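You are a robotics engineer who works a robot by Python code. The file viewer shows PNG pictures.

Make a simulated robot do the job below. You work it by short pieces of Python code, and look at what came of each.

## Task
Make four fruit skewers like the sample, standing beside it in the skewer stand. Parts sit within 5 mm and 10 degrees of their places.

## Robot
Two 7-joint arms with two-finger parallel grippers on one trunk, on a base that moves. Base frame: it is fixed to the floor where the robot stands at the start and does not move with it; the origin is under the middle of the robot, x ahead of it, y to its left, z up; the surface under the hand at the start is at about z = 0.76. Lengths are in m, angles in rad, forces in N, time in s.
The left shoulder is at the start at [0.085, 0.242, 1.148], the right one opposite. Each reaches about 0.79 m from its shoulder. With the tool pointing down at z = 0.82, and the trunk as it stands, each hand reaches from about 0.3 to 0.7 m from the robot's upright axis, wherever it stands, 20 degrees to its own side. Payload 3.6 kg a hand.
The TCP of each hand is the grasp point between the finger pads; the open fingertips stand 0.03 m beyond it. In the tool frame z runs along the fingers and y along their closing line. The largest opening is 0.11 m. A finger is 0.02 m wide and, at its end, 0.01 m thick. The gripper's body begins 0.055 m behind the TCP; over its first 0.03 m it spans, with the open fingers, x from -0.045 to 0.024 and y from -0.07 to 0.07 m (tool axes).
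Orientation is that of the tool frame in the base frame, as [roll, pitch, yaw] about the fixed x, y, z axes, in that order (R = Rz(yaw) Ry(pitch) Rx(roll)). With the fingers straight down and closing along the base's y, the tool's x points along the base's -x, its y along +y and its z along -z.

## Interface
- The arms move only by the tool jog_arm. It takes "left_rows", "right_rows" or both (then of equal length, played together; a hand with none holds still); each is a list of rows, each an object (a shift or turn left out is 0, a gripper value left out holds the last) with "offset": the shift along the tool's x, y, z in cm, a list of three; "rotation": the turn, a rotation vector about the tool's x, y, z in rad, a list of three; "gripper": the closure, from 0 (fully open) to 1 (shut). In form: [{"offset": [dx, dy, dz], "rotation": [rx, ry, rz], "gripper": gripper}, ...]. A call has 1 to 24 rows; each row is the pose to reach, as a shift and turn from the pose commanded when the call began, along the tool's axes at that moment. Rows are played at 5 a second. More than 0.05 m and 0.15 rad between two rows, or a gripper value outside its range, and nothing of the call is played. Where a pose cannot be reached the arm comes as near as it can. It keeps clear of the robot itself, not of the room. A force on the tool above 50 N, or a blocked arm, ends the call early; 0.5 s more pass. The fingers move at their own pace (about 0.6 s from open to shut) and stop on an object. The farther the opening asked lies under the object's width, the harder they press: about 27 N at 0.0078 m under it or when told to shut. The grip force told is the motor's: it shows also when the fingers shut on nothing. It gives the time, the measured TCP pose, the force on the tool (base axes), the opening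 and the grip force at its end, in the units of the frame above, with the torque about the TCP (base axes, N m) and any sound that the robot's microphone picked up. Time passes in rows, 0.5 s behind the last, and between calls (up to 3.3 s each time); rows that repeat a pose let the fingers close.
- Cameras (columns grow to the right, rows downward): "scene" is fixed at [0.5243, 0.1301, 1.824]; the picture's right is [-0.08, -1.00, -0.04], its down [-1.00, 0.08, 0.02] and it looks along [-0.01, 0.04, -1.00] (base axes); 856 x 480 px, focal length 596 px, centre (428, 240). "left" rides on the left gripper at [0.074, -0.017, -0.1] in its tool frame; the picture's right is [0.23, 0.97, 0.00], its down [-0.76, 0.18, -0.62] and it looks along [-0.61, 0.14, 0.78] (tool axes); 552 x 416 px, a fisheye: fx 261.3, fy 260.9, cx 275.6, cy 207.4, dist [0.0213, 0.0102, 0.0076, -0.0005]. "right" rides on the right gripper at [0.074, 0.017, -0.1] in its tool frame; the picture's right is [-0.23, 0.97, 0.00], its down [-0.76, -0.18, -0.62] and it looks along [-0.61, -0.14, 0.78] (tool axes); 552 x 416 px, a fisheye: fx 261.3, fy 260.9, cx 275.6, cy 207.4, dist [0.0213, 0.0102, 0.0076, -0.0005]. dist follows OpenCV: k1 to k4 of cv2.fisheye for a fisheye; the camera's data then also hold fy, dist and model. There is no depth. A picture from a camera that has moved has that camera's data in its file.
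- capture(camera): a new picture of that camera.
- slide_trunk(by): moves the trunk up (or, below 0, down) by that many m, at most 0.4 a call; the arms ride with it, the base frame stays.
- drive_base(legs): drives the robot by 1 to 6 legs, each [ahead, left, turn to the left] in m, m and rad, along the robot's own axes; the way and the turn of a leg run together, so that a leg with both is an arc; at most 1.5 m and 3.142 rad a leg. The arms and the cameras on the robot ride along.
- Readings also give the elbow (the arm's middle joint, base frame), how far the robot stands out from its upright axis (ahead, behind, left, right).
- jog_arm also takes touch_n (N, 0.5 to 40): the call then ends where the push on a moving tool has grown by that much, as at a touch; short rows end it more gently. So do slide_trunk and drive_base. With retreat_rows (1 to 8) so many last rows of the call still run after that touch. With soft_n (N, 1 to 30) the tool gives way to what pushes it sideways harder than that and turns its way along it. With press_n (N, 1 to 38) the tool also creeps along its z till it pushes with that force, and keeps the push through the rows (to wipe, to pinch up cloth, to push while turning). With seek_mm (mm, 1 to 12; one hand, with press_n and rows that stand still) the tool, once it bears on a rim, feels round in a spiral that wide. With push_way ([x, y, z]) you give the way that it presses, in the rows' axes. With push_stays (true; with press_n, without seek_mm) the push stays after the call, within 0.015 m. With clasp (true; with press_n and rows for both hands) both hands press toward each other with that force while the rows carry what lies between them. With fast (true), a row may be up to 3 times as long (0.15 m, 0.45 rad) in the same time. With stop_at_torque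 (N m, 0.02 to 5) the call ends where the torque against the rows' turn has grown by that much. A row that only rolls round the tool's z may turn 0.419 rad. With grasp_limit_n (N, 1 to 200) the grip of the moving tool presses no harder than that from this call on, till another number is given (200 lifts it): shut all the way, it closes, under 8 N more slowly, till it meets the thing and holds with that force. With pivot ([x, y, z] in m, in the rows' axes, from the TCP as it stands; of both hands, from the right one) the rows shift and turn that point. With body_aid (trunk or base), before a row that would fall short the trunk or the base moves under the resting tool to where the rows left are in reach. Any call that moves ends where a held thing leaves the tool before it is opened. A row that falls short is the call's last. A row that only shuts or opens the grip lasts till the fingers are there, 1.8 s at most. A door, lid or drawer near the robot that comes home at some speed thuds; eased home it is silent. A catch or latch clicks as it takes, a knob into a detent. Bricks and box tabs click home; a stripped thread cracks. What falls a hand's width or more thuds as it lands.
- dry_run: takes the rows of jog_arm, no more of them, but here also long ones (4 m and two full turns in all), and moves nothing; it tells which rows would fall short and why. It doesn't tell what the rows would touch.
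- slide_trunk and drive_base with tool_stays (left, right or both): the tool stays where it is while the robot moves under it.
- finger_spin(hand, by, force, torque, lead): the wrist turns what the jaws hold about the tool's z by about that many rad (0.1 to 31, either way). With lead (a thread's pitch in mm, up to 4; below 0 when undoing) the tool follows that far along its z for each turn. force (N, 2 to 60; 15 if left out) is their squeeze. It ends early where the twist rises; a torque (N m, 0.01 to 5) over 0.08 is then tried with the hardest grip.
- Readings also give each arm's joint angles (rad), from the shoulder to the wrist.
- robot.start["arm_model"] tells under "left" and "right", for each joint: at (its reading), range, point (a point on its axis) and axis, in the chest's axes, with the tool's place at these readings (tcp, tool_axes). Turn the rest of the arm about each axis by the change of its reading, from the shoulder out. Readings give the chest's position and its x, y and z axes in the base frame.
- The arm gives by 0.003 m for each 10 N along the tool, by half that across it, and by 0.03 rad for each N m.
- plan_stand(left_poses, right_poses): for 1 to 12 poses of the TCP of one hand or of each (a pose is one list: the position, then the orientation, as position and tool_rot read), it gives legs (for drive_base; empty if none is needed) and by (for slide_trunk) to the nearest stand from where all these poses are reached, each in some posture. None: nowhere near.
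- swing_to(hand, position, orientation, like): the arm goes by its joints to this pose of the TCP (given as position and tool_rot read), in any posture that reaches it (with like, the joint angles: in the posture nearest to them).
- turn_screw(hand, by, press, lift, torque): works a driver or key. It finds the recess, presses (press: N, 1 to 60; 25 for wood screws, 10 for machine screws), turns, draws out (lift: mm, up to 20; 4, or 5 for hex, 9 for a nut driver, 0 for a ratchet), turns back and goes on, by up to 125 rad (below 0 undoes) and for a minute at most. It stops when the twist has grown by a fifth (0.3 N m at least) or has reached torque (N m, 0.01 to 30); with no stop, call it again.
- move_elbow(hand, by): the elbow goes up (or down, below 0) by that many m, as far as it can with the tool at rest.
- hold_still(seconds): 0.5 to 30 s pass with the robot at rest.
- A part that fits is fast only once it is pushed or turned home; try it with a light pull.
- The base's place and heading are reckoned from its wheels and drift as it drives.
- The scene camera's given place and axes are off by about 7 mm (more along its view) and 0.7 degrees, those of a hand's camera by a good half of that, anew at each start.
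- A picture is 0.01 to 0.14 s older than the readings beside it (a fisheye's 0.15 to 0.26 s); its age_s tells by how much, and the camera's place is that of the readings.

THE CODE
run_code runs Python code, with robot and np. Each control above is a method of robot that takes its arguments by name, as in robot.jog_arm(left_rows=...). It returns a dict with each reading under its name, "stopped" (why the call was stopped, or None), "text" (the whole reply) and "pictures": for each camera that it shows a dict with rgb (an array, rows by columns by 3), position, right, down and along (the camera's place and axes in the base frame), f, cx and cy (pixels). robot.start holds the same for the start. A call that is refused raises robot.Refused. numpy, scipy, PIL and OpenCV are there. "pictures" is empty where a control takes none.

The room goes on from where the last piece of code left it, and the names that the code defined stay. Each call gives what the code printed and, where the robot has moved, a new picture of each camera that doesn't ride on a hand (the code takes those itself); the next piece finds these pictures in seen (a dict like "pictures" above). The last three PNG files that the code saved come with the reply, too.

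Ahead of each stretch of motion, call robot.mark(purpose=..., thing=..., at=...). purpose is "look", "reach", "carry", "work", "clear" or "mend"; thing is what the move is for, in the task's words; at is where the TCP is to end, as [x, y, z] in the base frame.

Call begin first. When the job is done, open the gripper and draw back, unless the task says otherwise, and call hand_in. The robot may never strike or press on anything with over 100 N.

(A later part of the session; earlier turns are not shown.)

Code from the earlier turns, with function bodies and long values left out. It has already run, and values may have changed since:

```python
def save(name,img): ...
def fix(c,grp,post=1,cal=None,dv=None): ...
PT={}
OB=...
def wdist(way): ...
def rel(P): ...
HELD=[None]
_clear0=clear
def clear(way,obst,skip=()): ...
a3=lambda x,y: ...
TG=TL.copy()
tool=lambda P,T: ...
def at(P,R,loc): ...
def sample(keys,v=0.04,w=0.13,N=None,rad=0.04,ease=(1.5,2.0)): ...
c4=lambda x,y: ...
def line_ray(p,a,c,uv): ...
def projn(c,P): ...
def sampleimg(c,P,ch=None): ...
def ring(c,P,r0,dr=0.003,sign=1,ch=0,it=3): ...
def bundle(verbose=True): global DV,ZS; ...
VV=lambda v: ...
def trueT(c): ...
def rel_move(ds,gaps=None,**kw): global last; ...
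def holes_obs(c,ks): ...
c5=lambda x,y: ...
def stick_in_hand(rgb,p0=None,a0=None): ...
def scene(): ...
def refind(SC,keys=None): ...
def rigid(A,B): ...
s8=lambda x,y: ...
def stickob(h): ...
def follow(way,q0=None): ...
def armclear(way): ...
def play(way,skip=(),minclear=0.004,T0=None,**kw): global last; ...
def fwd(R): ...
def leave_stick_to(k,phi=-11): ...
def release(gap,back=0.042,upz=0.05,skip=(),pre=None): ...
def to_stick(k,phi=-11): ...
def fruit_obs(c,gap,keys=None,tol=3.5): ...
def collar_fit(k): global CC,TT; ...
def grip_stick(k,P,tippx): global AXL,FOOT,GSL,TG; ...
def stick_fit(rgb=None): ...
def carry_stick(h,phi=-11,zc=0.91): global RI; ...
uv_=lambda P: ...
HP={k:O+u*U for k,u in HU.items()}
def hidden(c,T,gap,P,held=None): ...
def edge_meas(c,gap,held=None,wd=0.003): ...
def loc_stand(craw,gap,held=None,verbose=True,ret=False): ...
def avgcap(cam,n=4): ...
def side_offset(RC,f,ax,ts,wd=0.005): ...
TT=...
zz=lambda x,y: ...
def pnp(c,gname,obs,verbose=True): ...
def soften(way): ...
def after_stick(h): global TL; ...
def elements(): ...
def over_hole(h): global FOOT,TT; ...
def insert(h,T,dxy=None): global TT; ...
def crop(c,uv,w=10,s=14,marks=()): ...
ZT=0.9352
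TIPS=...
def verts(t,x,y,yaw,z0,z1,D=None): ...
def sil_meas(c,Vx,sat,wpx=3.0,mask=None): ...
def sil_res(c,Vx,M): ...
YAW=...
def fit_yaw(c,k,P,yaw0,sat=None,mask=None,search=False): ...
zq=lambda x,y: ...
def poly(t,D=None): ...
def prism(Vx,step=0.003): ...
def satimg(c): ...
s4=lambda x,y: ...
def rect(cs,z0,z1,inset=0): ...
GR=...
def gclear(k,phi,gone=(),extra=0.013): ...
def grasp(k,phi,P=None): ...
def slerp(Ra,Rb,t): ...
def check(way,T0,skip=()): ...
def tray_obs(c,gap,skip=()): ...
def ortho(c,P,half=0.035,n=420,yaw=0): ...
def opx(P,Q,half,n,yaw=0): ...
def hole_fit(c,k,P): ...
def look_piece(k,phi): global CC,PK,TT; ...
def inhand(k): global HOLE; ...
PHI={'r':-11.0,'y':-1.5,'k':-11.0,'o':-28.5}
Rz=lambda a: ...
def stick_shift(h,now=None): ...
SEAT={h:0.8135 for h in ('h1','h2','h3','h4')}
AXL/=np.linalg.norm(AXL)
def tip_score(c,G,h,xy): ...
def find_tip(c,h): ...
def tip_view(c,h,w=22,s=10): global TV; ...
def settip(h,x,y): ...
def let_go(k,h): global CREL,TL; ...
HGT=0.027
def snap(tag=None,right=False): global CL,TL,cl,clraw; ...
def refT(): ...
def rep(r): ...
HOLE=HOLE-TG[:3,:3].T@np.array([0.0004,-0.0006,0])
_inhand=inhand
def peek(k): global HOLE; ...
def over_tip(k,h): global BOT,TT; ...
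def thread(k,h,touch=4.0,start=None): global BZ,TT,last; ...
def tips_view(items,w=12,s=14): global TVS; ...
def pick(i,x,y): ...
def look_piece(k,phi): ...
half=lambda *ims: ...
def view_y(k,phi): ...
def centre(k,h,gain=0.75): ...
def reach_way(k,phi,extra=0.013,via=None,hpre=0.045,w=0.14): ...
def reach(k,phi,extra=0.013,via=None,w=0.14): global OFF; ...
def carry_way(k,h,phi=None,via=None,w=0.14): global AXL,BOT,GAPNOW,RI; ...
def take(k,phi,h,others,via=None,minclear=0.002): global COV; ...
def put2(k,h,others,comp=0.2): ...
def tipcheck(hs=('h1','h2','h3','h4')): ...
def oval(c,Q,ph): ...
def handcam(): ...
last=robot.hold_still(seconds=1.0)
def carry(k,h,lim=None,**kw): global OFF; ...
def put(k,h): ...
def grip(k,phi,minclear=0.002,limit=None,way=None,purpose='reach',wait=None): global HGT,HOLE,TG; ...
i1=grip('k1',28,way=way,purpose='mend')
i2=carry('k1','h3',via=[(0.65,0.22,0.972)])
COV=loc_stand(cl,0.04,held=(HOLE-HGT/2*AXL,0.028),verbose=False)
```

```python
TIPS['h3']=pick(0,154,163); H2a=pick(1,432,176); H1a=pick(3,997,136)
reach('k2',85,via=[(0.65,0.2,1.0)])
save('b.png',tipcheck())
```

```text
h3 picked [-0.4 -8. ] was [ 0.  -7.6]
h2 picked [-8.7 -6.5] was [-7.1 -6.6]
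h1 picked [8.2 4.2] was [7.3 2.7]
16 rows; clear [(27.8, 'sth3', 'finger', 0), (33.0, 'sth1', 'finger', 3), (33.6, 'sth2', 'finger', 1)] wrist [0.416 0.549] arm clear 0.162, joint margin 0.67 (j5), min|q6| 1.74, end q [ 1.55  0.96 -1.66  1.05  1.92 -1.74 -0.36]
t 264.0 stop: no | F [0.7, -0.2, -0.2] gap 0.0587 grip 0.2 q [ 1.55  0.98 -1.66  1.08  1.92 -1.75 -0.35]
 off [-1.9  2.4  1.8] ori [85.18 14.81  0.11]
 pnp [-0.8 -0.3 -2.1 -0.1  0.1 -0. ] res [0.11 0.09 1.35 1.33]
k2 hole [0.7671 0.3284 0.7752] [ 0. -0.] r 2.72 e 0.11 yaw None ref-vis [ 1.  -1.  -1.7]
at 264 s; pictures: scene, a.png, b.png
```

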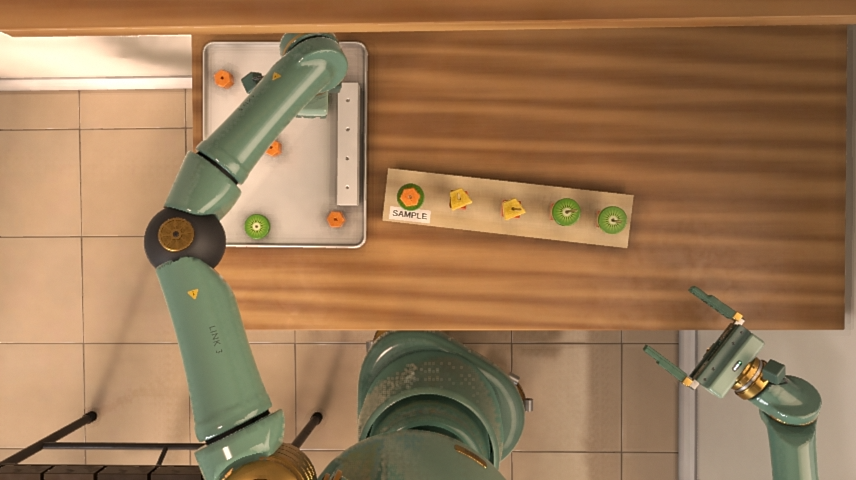

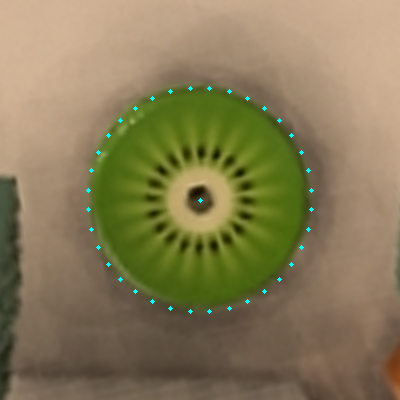

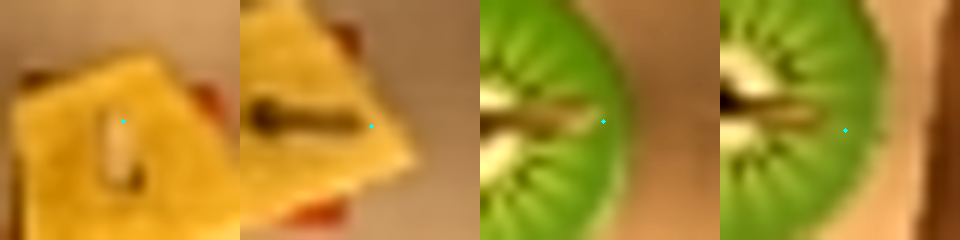

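```python
TIPS['h2']=(TIPS['h2']+H2a)/2; TIPS['h1']=(TIPS['h1']+2*H1a)/3
def take(k,phi,h,others,via=None,minclear=0.002,**kw):
    global COV
    TT[:2,3]-=0.35*OFF[:2]
    i1=grip(k,phi,minclear,**kw); save('a.png',half(i1))
    if k[0]=='k': assert last['left_finger_gap']<0.0388,'not settled'
    i2=carry(k,h,via=via); save('a.png',half(i1,i2))
    COV=loc_stand(cl,GR[k[0]]['w'],held=(HOLE-HGT/2*AXL,0.028),verbose=False); save('b.png',tips_view([(COV,o) for o in others],s=12))
take('k2',85,'h2',['h3','h1'],via=[(0.65,0.19,0.972)])
```

```text
10 rows; clear [(13.4, 'o2', 'finger', 4), (25.3, 'holder', 'finger', 4), (48.7, 'rim', 'finger', 4)] wrist [0.547 0.56 ] arm clear 0.153, joint margin 0.91 (j3), min|q6| 1.62, end q [ 1.46  0.91 -1.66  0.95  1.87 -1.62 -0.44]
t 267.6 stop: no | F [0.4, 0.0, 1.8] gap 0.0375 grip 5.7 q [ 1.45  0.89 -1.64  0.92  1.86 -1.63 -0.45]
 off [ 3.   0.5 -1.8] ori [85.09 15.09 -0.14]
 grip - aim [ 3.   0.5 -1.8] ref-aim [ 3.   0.5 -1.8]
 in hand: moved [0.2 1.2] r 2.58 e 0.10 side 0.1
19 rows; clear [(9.5, 'sth2', 'held', 18), (14.8, 'sth2', 'finger', 18), (20.0, 'holder', 'held', 0)] wrist [0.407 0.561] arm clear 0.152, joint margin 0.65 (j4), min|q6| 1.65, end q [ 1.71  0.55 -1.48  1.82  1.99 -2.07 -0.77]
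t 272.0 stop: no | F [0.4, -0.5, -0.3] gap 0.0365 grip 3.9 q [ 1.71  0.55 -1.48  1.82  1.98 -2.06 -0.78]
 off [-2.4 -1.2 -0.7] ori [-10.92  15.     0.14]
 in hand: moved [-0.1 -0.7] r 2.13 e 0.07 side 0.1
 loc [-0.6 -0.1 -0.5  2.7  1.1  1.7] la:3 0.02 ul:4 -0.37 ur:4 -0.29 vb:83 0.03 vf:46 0.07 mad 0.13
bottom to tip [ 1.8  0.9 -8.6] axis [-0.0009  0.0037  1.    ] ref-vis [-0.6 -0.5 -0.3]
at 272 s; pictures: scene, a.png, b.png
```

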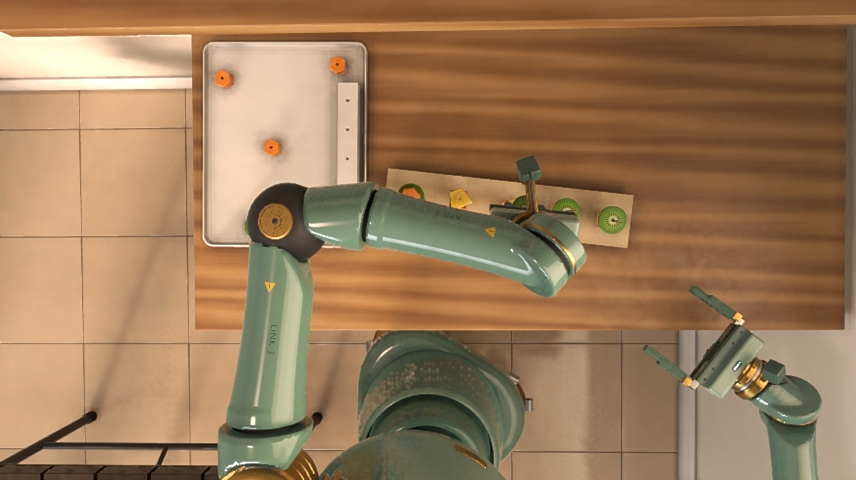

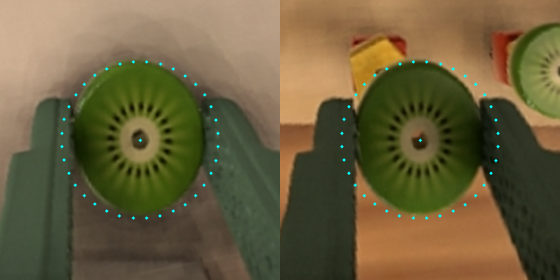

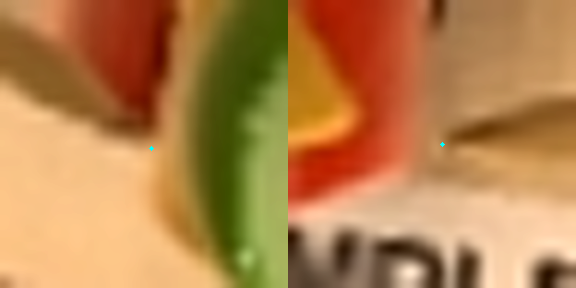

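```python
prior=TIPS['h2'].copy()
put2('k2','h2',['h3','h1'])
if HELD[0] is None:
    TIPS['h2']=prior; save('b.png',tips_view([(CREL,o) for o in ['h2','h3','h1']],s=12))
```

```text
12 rows; clear [(19.1, 'sth3', 'rail', 11), (21.4, 'sth1', 'rail', 11), (33.1, 'sth3', 'held', 7)] wrist [0.416 0.423] arm clear 0.085, joint margin 0.70 (j4), min|q6| 1.92, end q [ 1.5   0.57 -1.49  1.79  1.71 -1.92 -0.87]
t 276.5 stop: stopped in row 12 (left hand): the force on the tool changed | F [0.9, 0.7, 0.0] gap 0.0365 grip 3.9 q [ 1.52  0.56 -1.5   1.78  1.74 -1.93 -0.87]
 off [-0.8 -0.1  5.6] ori [-10.99  14.87  -0.39]
 in hand: moved [ 0.2 -0.5] r 2.56 e 0.13 side 0.3
 loc [-0.1  0.1 -0.3  0.6  0.7 -0.1] ul:5 -0.01 ur:4 -0.05 vb:83 0.00 vf:2 0.25 mad 0.07
bottom z 0.8610 (seat 0.8596) xy off hole [-2.  -0.9]
7 rows; clear [(16.6, 'sth3', 'finger', 0), (19.8, 'sth1', 'finger', 0), (92.8, 'sample', 'finger', 0)] wrist [0.397 0.422] arm clear 0.090, joint margin 0.61 (j4), min|q6| 1.93, end q [ 1.73  0.57 -1.51  1.9   2.02 -2.07 -0.69]
t 278.6 stop: no | F [0.0, 0.0, -0.6] gap 0.0584 grip 0.1 q [ 1.74  0.57 -1.51  1.92  2.02 -2.06 -0.69]
 off [-1.   2.4  1.4] ori [-11.07  15.02  -0.24]
 loc [-0.1  0.  -0.4  1.   3.6  0.9] la:12 0.03 ul:3 -0.36 ur:4 -0.47 vb:83 0.04 vf:76 0.06 mad 0.13
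tip h2 [5.  7.1] score 0.65
at 279 s; pictures: scene, a.png, b.png
```

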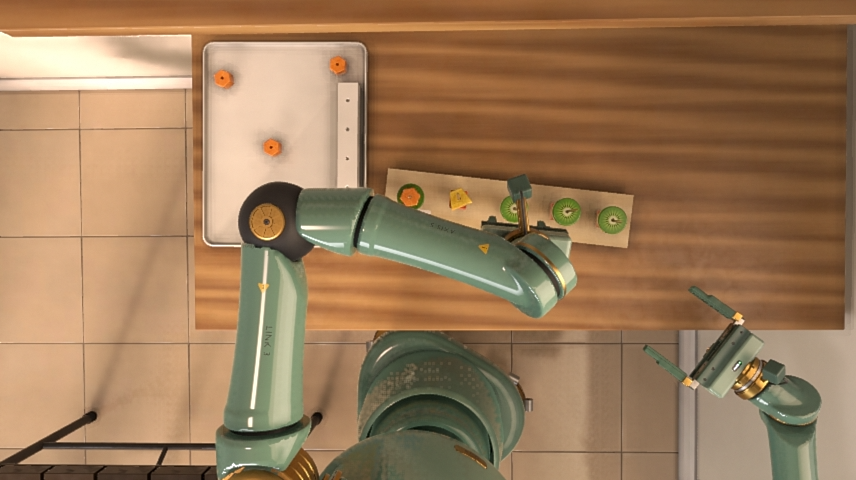

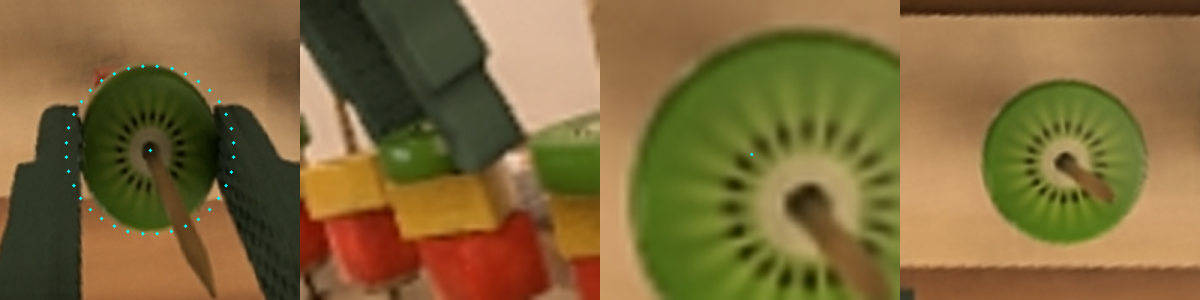

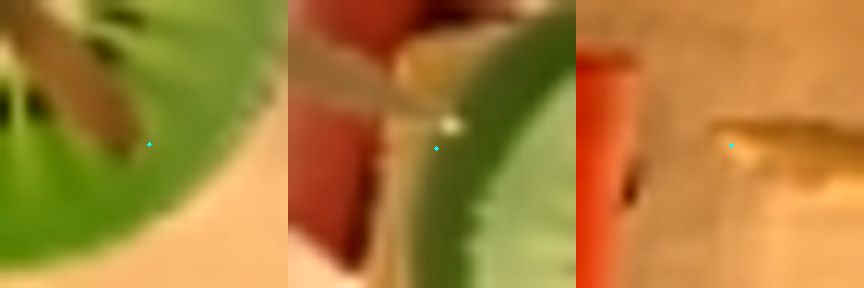

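```python
TIPS['h2']=pick(0,130,161); H3a=pick(1,455,127); H1a=pick(2,712,128)
way,pg,T=reach_way('k4',-5,via=[(0.61,0.2,0.995),(0.615,0.36,0.96)]); print(len(way),wdist(way),armclear(way)[0])
way,pg,T=reach_way('k4',-5,via=[(0.61,0.25,0.99)]); print(len(way),wdist(way),armclear(way)[0])
```

```text
h2 picked [-8.8 -5.6] was [-7.9 -6.5]
h3 picked [ 0.9 -9.1] was [-0.4 -8. ]
h1 picked [8.9 4.7] was [7.9 3.7]
15 (np.float64(0.298), np.float64(0.387)) arm clear 0.171, joint margin 0.21 (j4), min|q6| 1.07, end q [ 1.42  1.96 -1.82  2.26  1.33 -1.07 -1.82]
14 (np.float64(0.289), np.float64(0.387)) arm clear 0.171, joint margin 0.18 (j4), min|q6| 1.07, end q [ 1.42  1.96 -1.82  2.26  1.33 -1.07 -1.82]
at 279 s; pictures: none, as the robot has not moved
```

```python
reach('k4',-5,via=[(0.615,0.26,0.99)])
save('b.png',tipcheck())
```

```text
15 rows; clear [(25.3, 'sample', 'finger', 3), (28.4, 'sth1', 'finger', 3), (29.3, 'sth2', 'finger', 0)] wrist [0.291 0.387] arm clear 0.171, joint margin 0.18 (j4), min|q6| 1.07, end q [ 1.43  1.96 -1.82  2.26  1.33 -1.07 -1.83]
t 281.9 stop: no | F [-0.3, -0.5, -0.1] gap 0.0584 grip 0.0 q [ 1.45  1.96 -1.85  2.25  1.32 -1.08 -1.82]
 off [ 1.3 -1.  -0.6] ori [-4.99 15.12  0.05]
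 pnp [ 1.  -0.  -1.1  0.   0.3 -0.3] res [0.09 0.13]
k4 hole [0.5524 0.4548 0.7752] [ 0.1 -0. ] r 2.70 e 0.10 yaw None ref-vis [-0.6  0.9 -1. ]
at 282 s; pictures: scene, a.png, b.png
```

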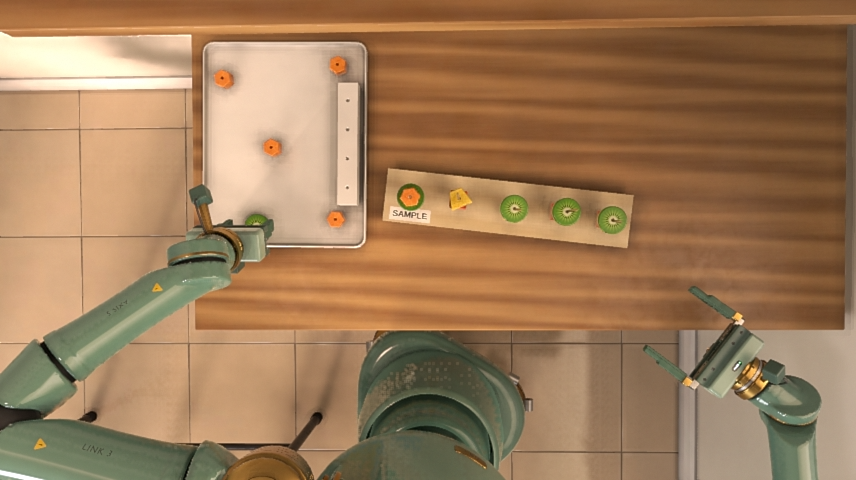

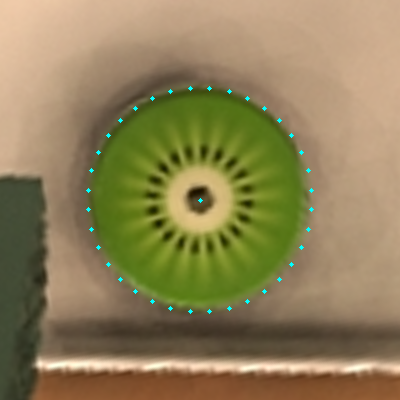

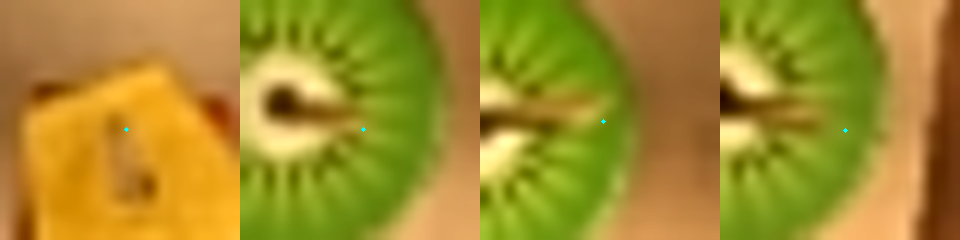

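```python
TIPS['h1']=HP['h1']*[1,1,0]+[0.0086,0.0045,ZT]; TIPS['h3']=(TIPS['h3']+H3a)/2
take('k4',-5,'h1',['h2'],via=[(0.62,0.27,0.975)])
```

```text
10 rows; clear [(17.9, 'rim', 'finger', 4), (80.8, 'o4', 'finger', 4), (104.4, 'holder', 'finger', 4)] wrist [0.312 0.329] arm clear 0.237, joint margin 0.27 (j4), min|q6| 0.95, end q [ 1.44  1.86 -1.99  2.18  1.15 -0.95 -1.75]
t 285.6 stop: no | F [-0.2, 1.0, 0.4] gap 0.0384 grip 3.5 q [ 1.44  1.87 -1.99  2.18  1.15 -0.95 -1.75]
 off [-1.6 -0.2 -1.7] ori [-4.98 15.04  0.01]
 grip - aim [-1.6 -0.2 -1.7] ref-aim [-1.6 -0.2 -1.7]
 in hand: moved [-0.2  0.1] r 2.60 e 0.11 side -0.1
Traceback (most recent call last):
  File "code117", line 2, in <module>
    take('k4',-5,'h1',['h2'],via=[(0.62,0.27,0.975)])
    ~~~~^^^^^^^^^^^^^^^^^^^^^^^^^^^^^^^^^^^^^^^^^^^^^
  File "code113", line 5, in take
    i1=grip(k,phi,minclear,**kw); save('a.png',half(i1))
  File "code108", line 14, in grip
    assert -0.010<dg<0.003 and last['left_grip_force']>0.6*limit,'grip'
           ^^^^^^^^^^^^^^^^^^^^^^^^^^^^^^^^^^^^^^^^^^^^^^^^^^^^^
AssertionError: grip
at 286 s; pictures: scene, a.png
```

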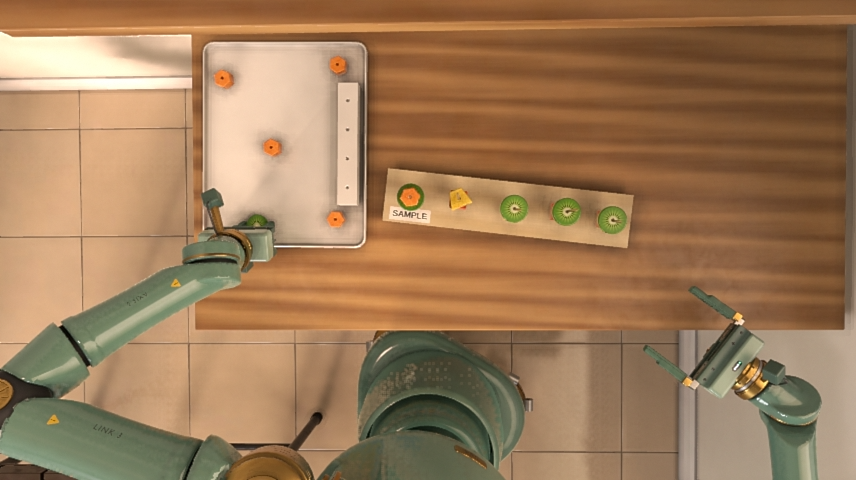

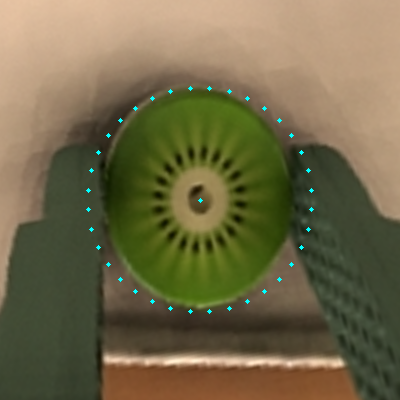

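```python
last=robot.hold_still(seconds=0.5); rep(last); snap()
assert last['left_finger_gap']<0.0382 and last['left_grip_force']>3.4
i1=_inhand('k4')
i2=carry('k4','h1',via=[(0.62,0.27,0.975)]); save('a.png',half(i1,i2))
COV=loc_stand(cl,0.04,held=(HOLE-HGT/2*AXL,0.028),verbose=False); save('b.png',tips_view([(COV,o) for o in ['h2','h3']],s=12))
```

```text
t 286.1 stop: no | F [-0.5, 0.1, -1.0] gap 0.0372 grip 3.8 q [ 1.44  1.87 -1.99  2.18  1.15 -0.95 -1.75]
 in hand: moved [-0.1  0. ] r 2.53 e 0.23 side -0.1
17 rows; clear [(7.2, 'rim', 'held', 0), (9.8, 'sth1', 'held', 16), (13.8, 'sth1', 'finger', 16)] wrist [0.296 0.372] arm clear 0.162, joint margin 0.20 (j4), min|q6| 0.97, end q [ 1.65  0.85 -1.41  2.01  1.98 -2.06 -0.89]
t 289.9 stop: no | F [0.2, 0.7, 0.2] gap 0.0372 grip 3.7 q [ 1.65  0.86 -1.41  2.    1.98 -2.05 -0.9 ]
 off [ 0.3 -0.5 -2.1] ori [-10.96  14.68   0.04]
 in hand: moved [-0.5  0. ] r 2.10 e 0.06 side -0.1
 loc [-0.2  0.2 -1.9  0.   1.2  0.5] ul:7 -0.07 ur:5 -0.14 vf:8 0.05 mad 0.13
bottom to tip [-0.6  0.4 -8.6] axis [0.0062 0.0008 1.    ] ref-vis [-0.6 -0.2 -1.8]
at 290 s; pictures: scene, a.png, b.png
```

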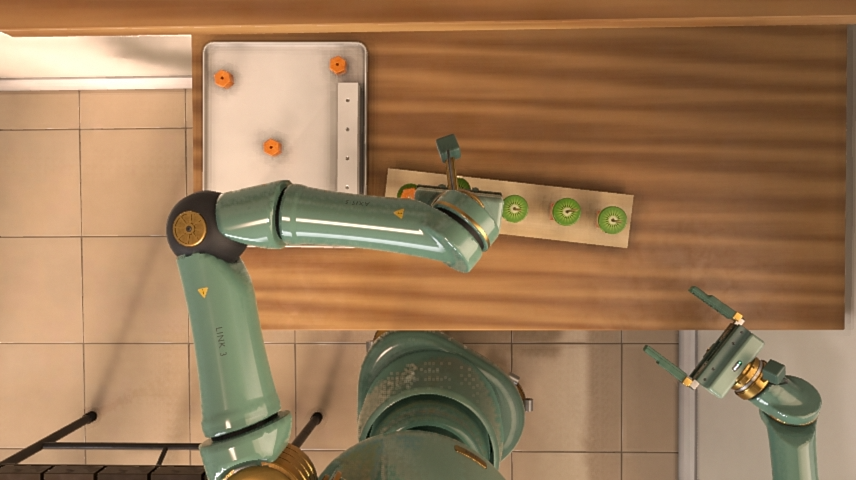

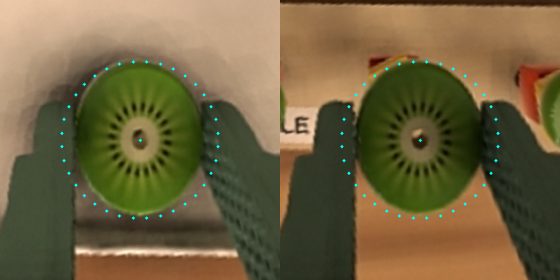

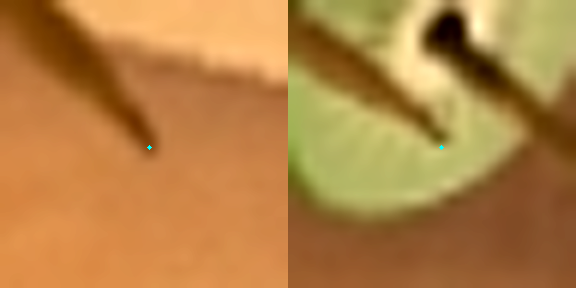

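```python
prior=TIPS['h1'].copy()
put2('k4','h1',['h2','h3'])
if HELD[0] is None:
    TIPS['h1']=prior; save('b.png',tips_view([(CREL,o) for o in ['h1','h2','h3']],s=12))
```

```text
12 rows; clear [(16.9, 'sample', 'finger', 11), (20.7, 'sth2', 'rail', 11), (31.9, 'sample', 'held', 7)] wrist [0.371 0.376] arm clear 0.086, joint margin 0.50 (j4), min|q6| 1.90, end q [ 1.43  0.83 -1.44  1.99  1.68 -1.9  -0.95]
t 294.6 stop: stopped in row 12 (left hand): the force on the tool changed | F [-0.5, -0.7, -0.3] gap 0.0372 grip 4.1 q [ 1.45  0.83 -1.44  2.    1.7  -1.91 -0.94]
 off [-0.2  0.7  5.9] ori [-10.91  15.1    0.02]
 in hand: moved [0. 0.] r 2.45 e 0.29 side -0.1
 loc [-0.3 -0.  -1.7  0.8  0.3  0.6] ul:6 -0.01 ur:4 -0.12 vb:83 0.01 vf:1 0.07 mad 0.07
bottom z 0.8625 (seat 0.8596) xy off hole [2.  1.8]
7 rows; clear [(13.2, 'sample', 'finger', 0), (19.9, 'sth2', 'finger', 0), (96.3, 'sth3', 'finger', 0)] wrist [0.344 0.374] arm clear 0.093, joint margin 0.39 (j4), min|q6| 1.91, end q [ 1.68  0.85 -1.45  2.12  2.01 -2.08 -0.76]
t 296.6 stop: no | F [-0.1, -0.3, 0.6] gap 0.059 grip 0.1 q [ 1.68  0.85 -1.45  2.12  2.   -2.08 -0.76]
 off [ 0.2 -0.7 -2.7] ori [-10.98  15.16  -0.  ]
 loc [-0.9 -1.2  0.5  2.5  3.   0.6] la:10 0.04 ul:3 -0.37 ur:5 -0.46 vb:83 0.04 vf:62 0.08 mad 0.13
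tip h1 [-0.1  2.7] score 0.42
at 297 s; pictures: scene, a.png, b.png
```

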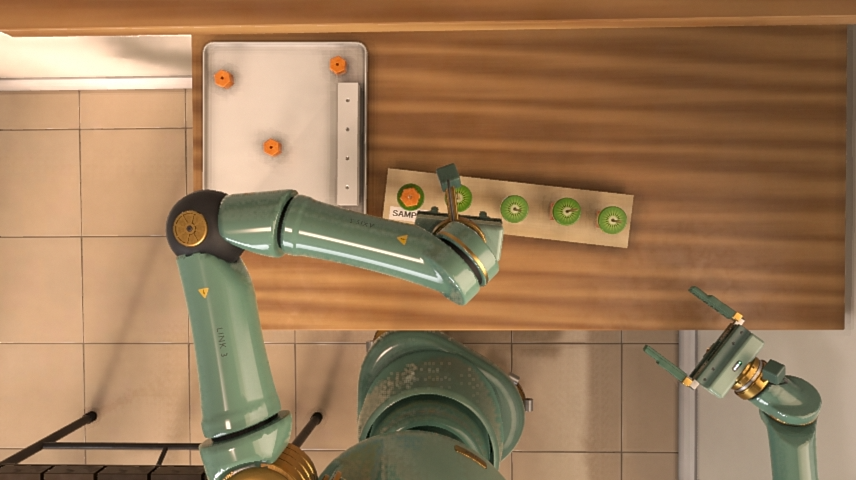

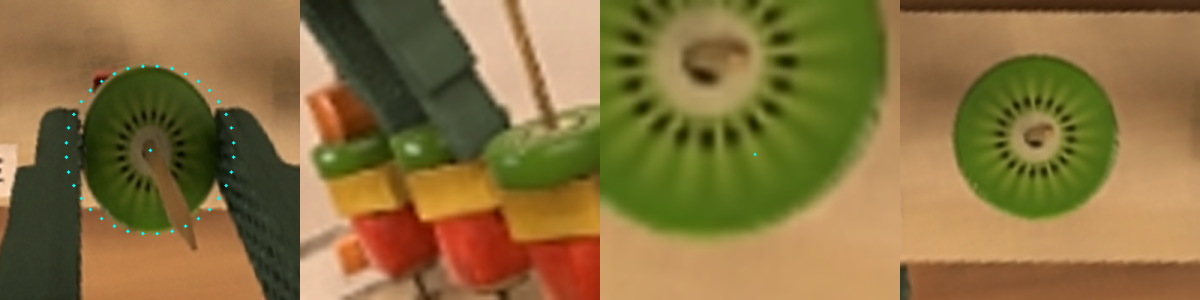

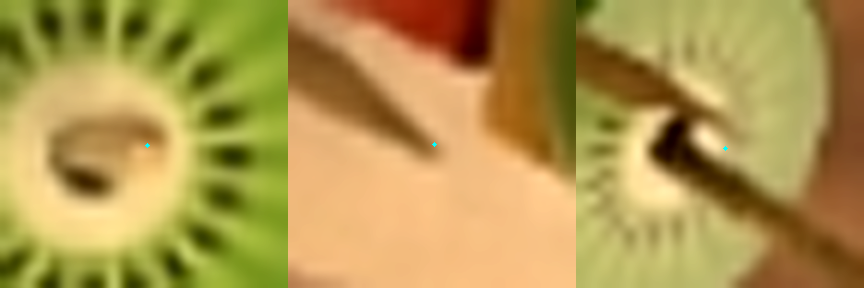

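```python
TIPS['h1']=pick(0,150,146); TIPS['h2']=(TIPS['h2']+pick(1,440,160))/2; TIPS['h3']=(TIPS['h3']+pick(2,742,136))/2
print({k:round(float(YAW[k]),1) for k in ('o1','o2','o3','o4')},GR['o'],SEAT)
fy=reach('o3',YAW['o3']+30,via=[(0.63,0.25,1.0)])
save('b.png',tipcheck())
```

```text
h1 picked [8.6 4.4] was [8.6 4.5]
h2 picked [-9.8 -6.2] was [-8.8 -5.6]
h3 picked [  1.2 -10.1] was [ 0.3 -8.6]
{'o1': 3.0, 'o2': -22.0, 'o3': -2.0, 'o4': 22.0} {'th': 22, 'ahead': 0.007, 'side': 0, 'zl': 0.767, 'w': 0.026} {'h1': 0.8716, 'h2': 0.8716, 'h3': 0.8716, 'h4': 0.8716}
12 rows; clear [(24.5, 'sth1', 'finger', 0), (28.6, 'o3', 'finger', 11), (29.6, 'sample', 'finger', 1)] wrist [0.336 0.404] arm clear 0.165, joint margin 0.36 (j4), min|q6| 1.40, end q [ 1.34  1.52 -1.57  1.87  1.41 -1.4  -1.1 ]
t 300.0 stop: no | F [-0.8, -0.1, -0.8] gap 0.0404 grip 0.1 q [ 1.3   1.53 -1.52  1.87  1.41 -1.41 -1.1 ]
 off [-1.2 -0.3  1.6] ori [27.71 22.07 -0.13]
 pnp [ 0.1  0.6 -2.  -0.1  0.2  0.5] res [0.18 0.12]
o3 hole [0.6869 0.4134 0.7844] [-0.  -0.1] r 2.77 e 0.14 yaw (-4.4, array([-0.1, -0.2]), 48, 0.42) ref-vis [ 0.  -0.  -2.1]
at 300 s; pictures: scene, a.png, b.png
```

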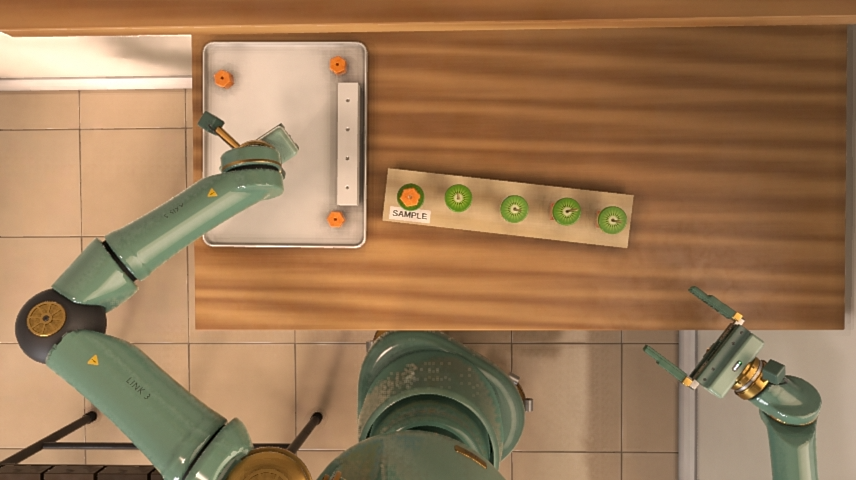

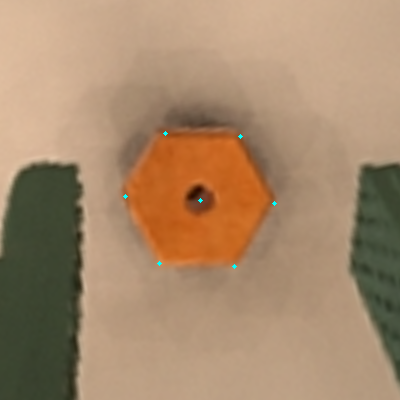

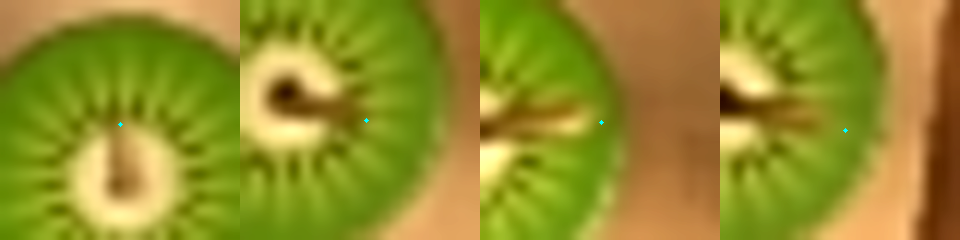

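```python
YAW['o3']=-3.0
for k in ('o1','o2','o3','o4'):
    for d in (-60,0,60,120):
        ph=YAW[k]+d
        if not -45<ph<105: continue
        pg,Rg=grasp(k,ph,PT[k]); print(k,ph,_clear0([(pg,Rg,0.04)],OB,[k])[:2])
save('a.png',ortho(CC,PK,0.04,560,-3.0))
```

```text
o1 3 [(np.float64(2.9), 'rim', 'finger', 0), (np.float64(66.6), 'o3', 'rail', 0)]
o1 63 [(np.float64(12.8), 'rim', 'finger', 0), (np.float64(64.2), 'o3', 'rail', 0)]
o2 -22 [(np.float64(7.1), 'holder', 'finger', 0), (np.float64(13.6), 'rim', 'finger', 0)]
o2 38 [(np.float64(8.8), 'rim', 'finger', 0), (np.float64(8.9), 'holder', 'finger', 0)]
o2 98 [(np.float64(1.6), 'holder', 'finger', 0), (np.float64(2.8), 'rim', 'finger', 0)]
o3 -3.0 [(np.float64(70.9), 'holder', 'rail', 0), (np.float64(78.3), 'o4', 'rail', 0)]
o3 57.0 [(np.float64(51.0), 'holder', 'rail', 0), (np.float64(87.5), 'o4', 'rail', 0)]
o4 -38 [(np.float64(15.7), 'holder', 'finger', 0), (np.float64(15.8), 'rim', 'finger', 0)]
o4 22 [(np.float64(1.2), 'holder', 'finger', 0), (np.float64(15.4), 'rim', 'finger', 0)]
o4 82 [(np.float64(0.0), 'holder', 'finger', 0), (np.float64(2.5), 'sample', 'wrist', 0)]
at 300 s; pictures: a.png
```

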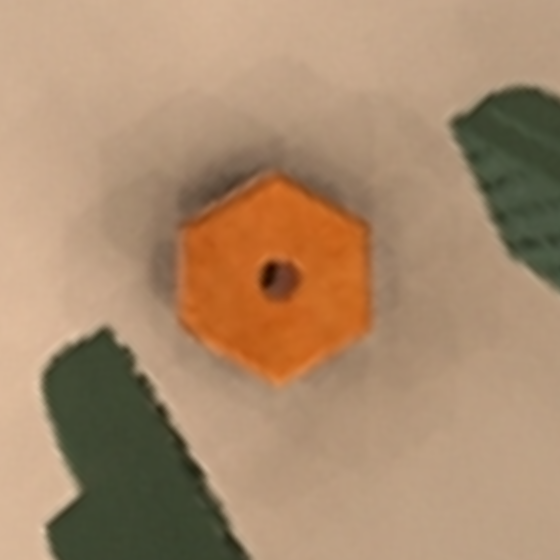

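```python
H0=HP.get('h0'); print(H0)
Q=np.array([*H0[:2],0.896]) if H0 is not None else np.array([0.5773,0.1764,0.896])
now=fix(avgcap('scene',8),'S')
save('b.png',np.concatenate([ortho(CREL,Q,0.03,420,-28.5),ortho(COV,Q,0.03,420,-28.5),ortho(now,Q,0.03,420,-28.5)],1))
YAW['o3']=-2.5
TT[:2,3]-=0.35*OFF[:2]
i1=grip('o3',-2.5,limit=10)
```

```text
[0.5773 0.1764 0.7943]
9 rows; clear [(70.3, 'holder', 'rail', 7), (78.2, 'o4', 'rail', 7), (84.9, 'rim', 'finger', 7)] wrist [0.401 0.416] arm clear 0.167, joint margin 0.64 (j4), min|q6| 0.93, end q [ 1.21  1.56 -1.61  1.81  1.25 -0.93 -1.76]
t 303.6 stop: no | F [-0.2, -0.1, -0.9] gap 0.0263 grip 8.1 q [ 1.18  1.56 -1.58  1.8   1.24 -0.93 -1.76]
 off [ 0.9 -0.1 -1.3] ori [-2.29 22.19  0.16]
 grip - aim [ 0.9 -0.1 -1.3] ref-aim [ 0.9 -0.1 -1.3]
 in hand: moved [ 0.5 -0. ] r 2.53 e 0.21 side -0.0
at 304 s; pictures: scene, b.png, a.png
```

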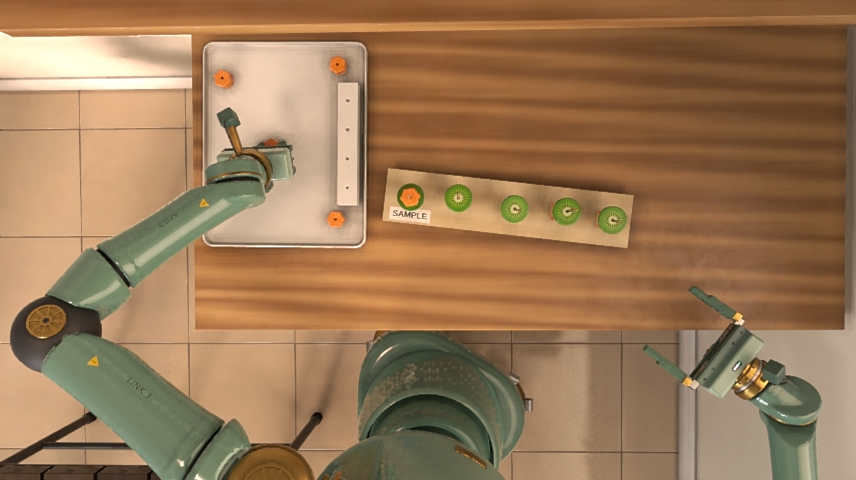

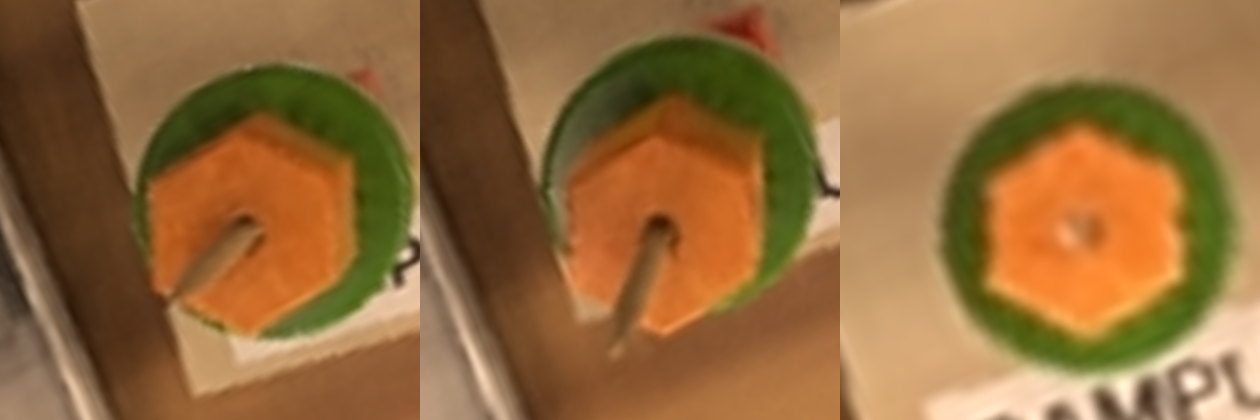

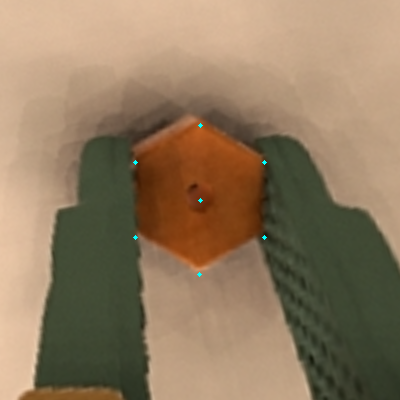

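```python
PHI['o']=-27.5
HOLE+=TG[:3,:3].T@(0.0004*fwd(TG[:3,:3]))
i2=carry('o3','h4',via=[(0.63,0.22,0.972)]); save('a.png',np.concatenate([i1,i2],1))
COV=loc_stand(cl,GR['o']['w'],held=(HOLE-HGT/2*AXL,0.028),verbose=False); save('b.png',tips_view([(COV,o) for o in ['h3','h4']],s=12))
```

```text
21 rows; clear [(7.4, 'sth4', 'held', 20), (14.9, 'sth4', 'finger', 20), (36.3, 'sth2', 'held', 12)] wrist [0.339 0.495] arm clear 0.137, joint margin 0.37 (j4), min|q6| 0.95, end q [ 1.62  0.13 -1.38  1.41  1.71 -2.03 -1.11]
t 308.3 stop: no | F [0.2, 0.4, 0.5] gap 0.026 grip 7.7 q [ 1.67  0.14 -1.44  1.41  1.73 -1.95 -1.12]
 off [ 0.4 -0.5 -0.7] ori [-27.49  22.     0.1 ]
 in hand: moved [ 0.2 -0.2] r 2.73 e 0.13 side 0.2
 loc [ 0.4  0.3 -0.4 -0.5 -0.7  0.7] la:2 0.37 ul:5 -0.20 ur:9 -0.09 vb:83 0.04 vf:58 0.08 mad 0.14
bottom to tip [ 0.   0.7 -8.8] axis [ 0.004  -0.0006  1.    ] ref-vis [ 0.3  0.2 -0.6]
at 308 s; pictures: scene, a.png, b.png
```

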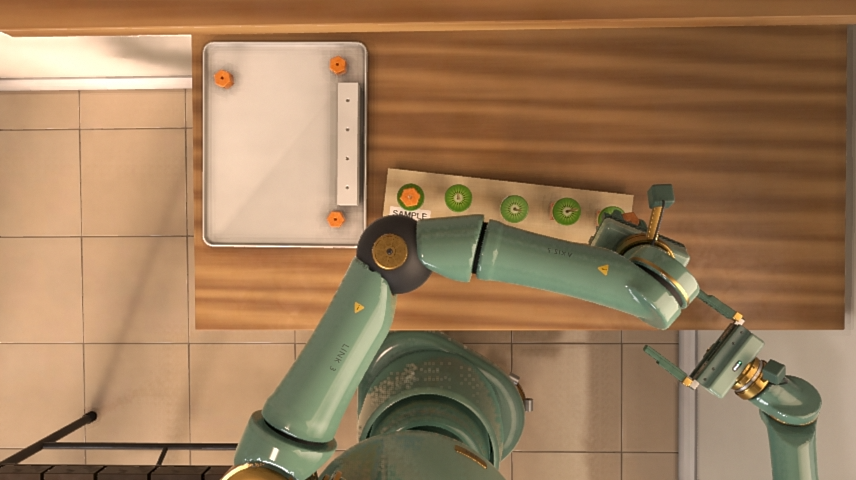

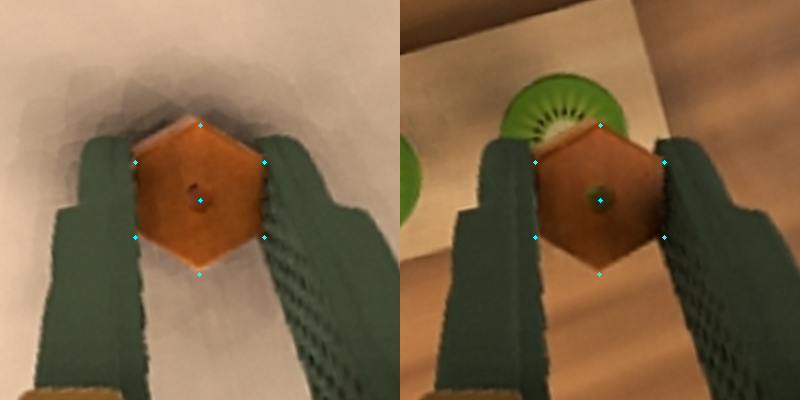

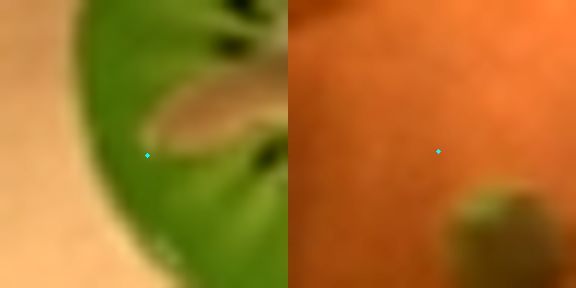

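```python
TIPS['h3']=(TIPS['h3']+pick(0,146,142))/2
def put3(k,h,others):
    prior=TIPS[h].copy(); put2(k,h,others)
    if HELD[0] is None:
        TIPS[h]=prior; save('b.png',tips_view([(CREL,o) for o in [h]+others],s=12))
put3('o3','h4',['h3','h2'])
```

```text
h3 picked [ 1.4 -9.5] was [ 0.7 -9.3]
11 rows; clear [(22.4, 'sth3', 'rail', 10), (41.0, 'sth3', 'held', 7), (92.6, 'sth2', 'rail', 10)] wrist [0.495 0.507] arm clear 0.099, joint margin 0.52 (j2), min|q6| 1.80, end q [ 1.53  0.12 -1.49  1.34  1.53 -1.8  -1.21]
t 312.4 stop: stopped in row 11 (left hand): the force on the tool changed | F [0.1, -0.3, 0.3] gap 0.026 grip 8.1 q [ 1.54  0.12 -1.48  1.34  1.54 -1.82 -1.2 ]
 off [ 0.1 -0.4  6. ] ori [-27.57  22.41  -0.11]
 in hand: moved [-0.4 -0.2] r 3.21 e 0.11 side 0.3
 loc [-0.5 -0.3 -0.2  1.   0.  -0.2] ur:10 0.04 vb:70 -0.01 vf:12 -0.03 mad 0.11
bottom z 0.8732 (seat 0.8716) xy off hole [-1.2  2.4]
7 rows; clear [(25.0, 'sth3', 'finger', 0), (93.1, 'sth2', 'rail', 0), (167.8, 'sth1', 'rail', 0)] wrist [0.48  0.506] arm clear 0.103, joint margin 0.52 (j2), min|q6| 1.82, end q [ 1.68  0.14 -1.46  1.49  1.75 -1.99 -1.03]
t 314.5 stop: no | F [0.5, -0.1, 0.3] gap 0.0398 grip 0.1 q [ 1.68  0.14 -1.46  1.48  1.76 -1.99 -1.03]
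 off [ 0.1 -1.1 -0.3] ori [-27.51  22.42  -0.12]
 loc [ 1.  -0.6  0.5  2.3  1.6  3. ] la:5 -0.22 ul:6 -0.34 ur:13 0.02 vb:83 0.06 vf:69 0.07 mad 0.15
tip h4 [5.5 3.6] score 0.51
at 315 s; pictures: scene, a.png, b.png
```

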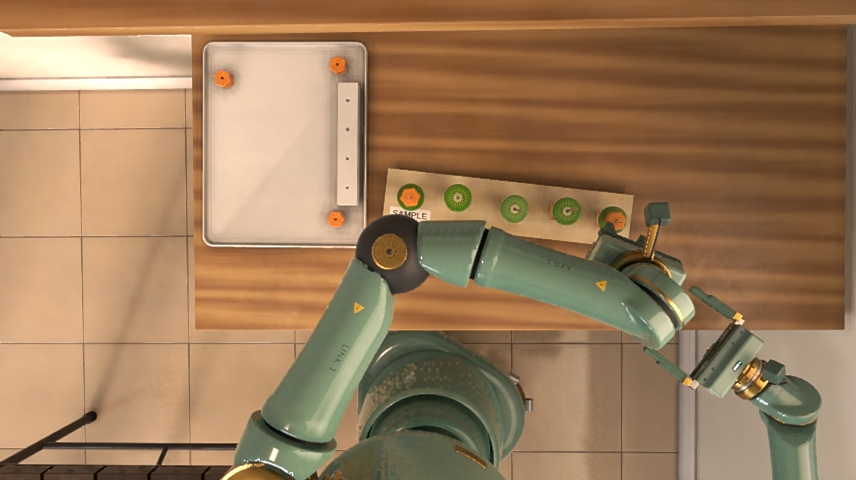

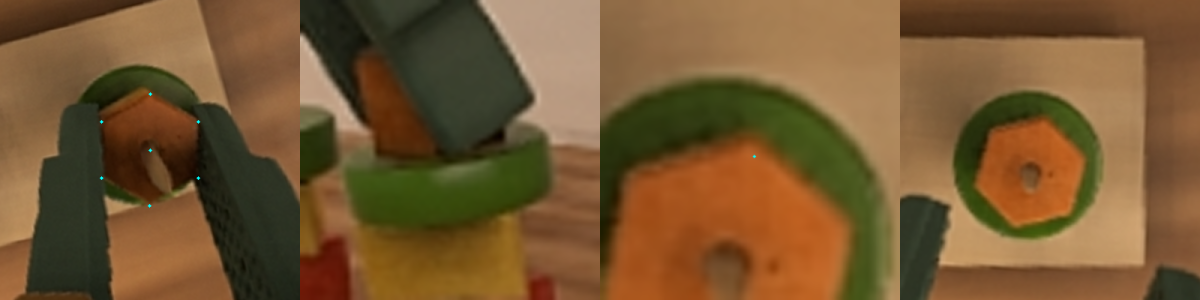

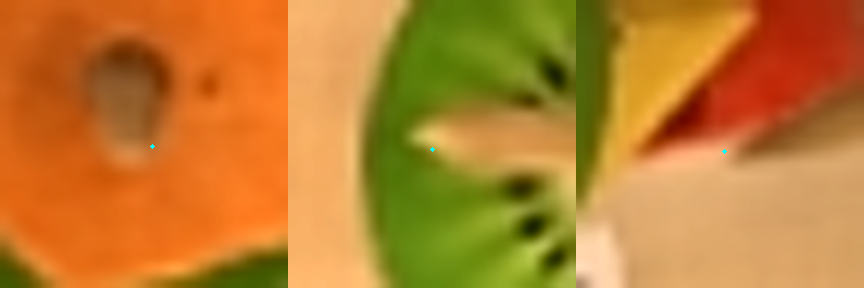

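```python
H3a=pick(1,411,136); H2a=pick(2,730,159)
fy=reach('o1',63,via=[(0.64,0.22,1.0)])
save('b.png',tipcheck())
```

```text
h3 picked [ 2.1 -8.5] was [ 1.1 -9.4]
h2 picked [-9.9 -6.2] was [-9.3 -5.9]
19 rows; clear [(27.9, 'sth4', 'finger', 0), (28.4, 'o1', 'finger', 18), (32.2, 'sth2', 'finger', 3)] wrist [0.374 0.563] arm clear 0.154, joint margin 0.51 (j4), min|q6| 1.49, end q [ 1.46  1.15 -1.6   0.92  1.69 -1.49 -1.1 ]
t 318.6 stop: no | F [-0.7, 0.1, -0.1] gap 0.0398 grip 0.0 q [ 1.46  1.15 -1.61  0.91  1.69 -1.48 -1.12]
 off [-0.2  1.4  0.9] ori [63.02 21.89 -0.18]
 pnp [-0.1  0.1  0.  -0.  -0.  -0. ] res [0.]
o1 hole [0.8142 0.4866 0.7844] [0. 0.] r 2.64 e 0.08 yaw (0.4, array([ 0.4, -0. ]), 48, 0.41) ref-vis [ 0.1  0.1 -0. ]
at 319 s; pictures: scene, a.png, b.png
```

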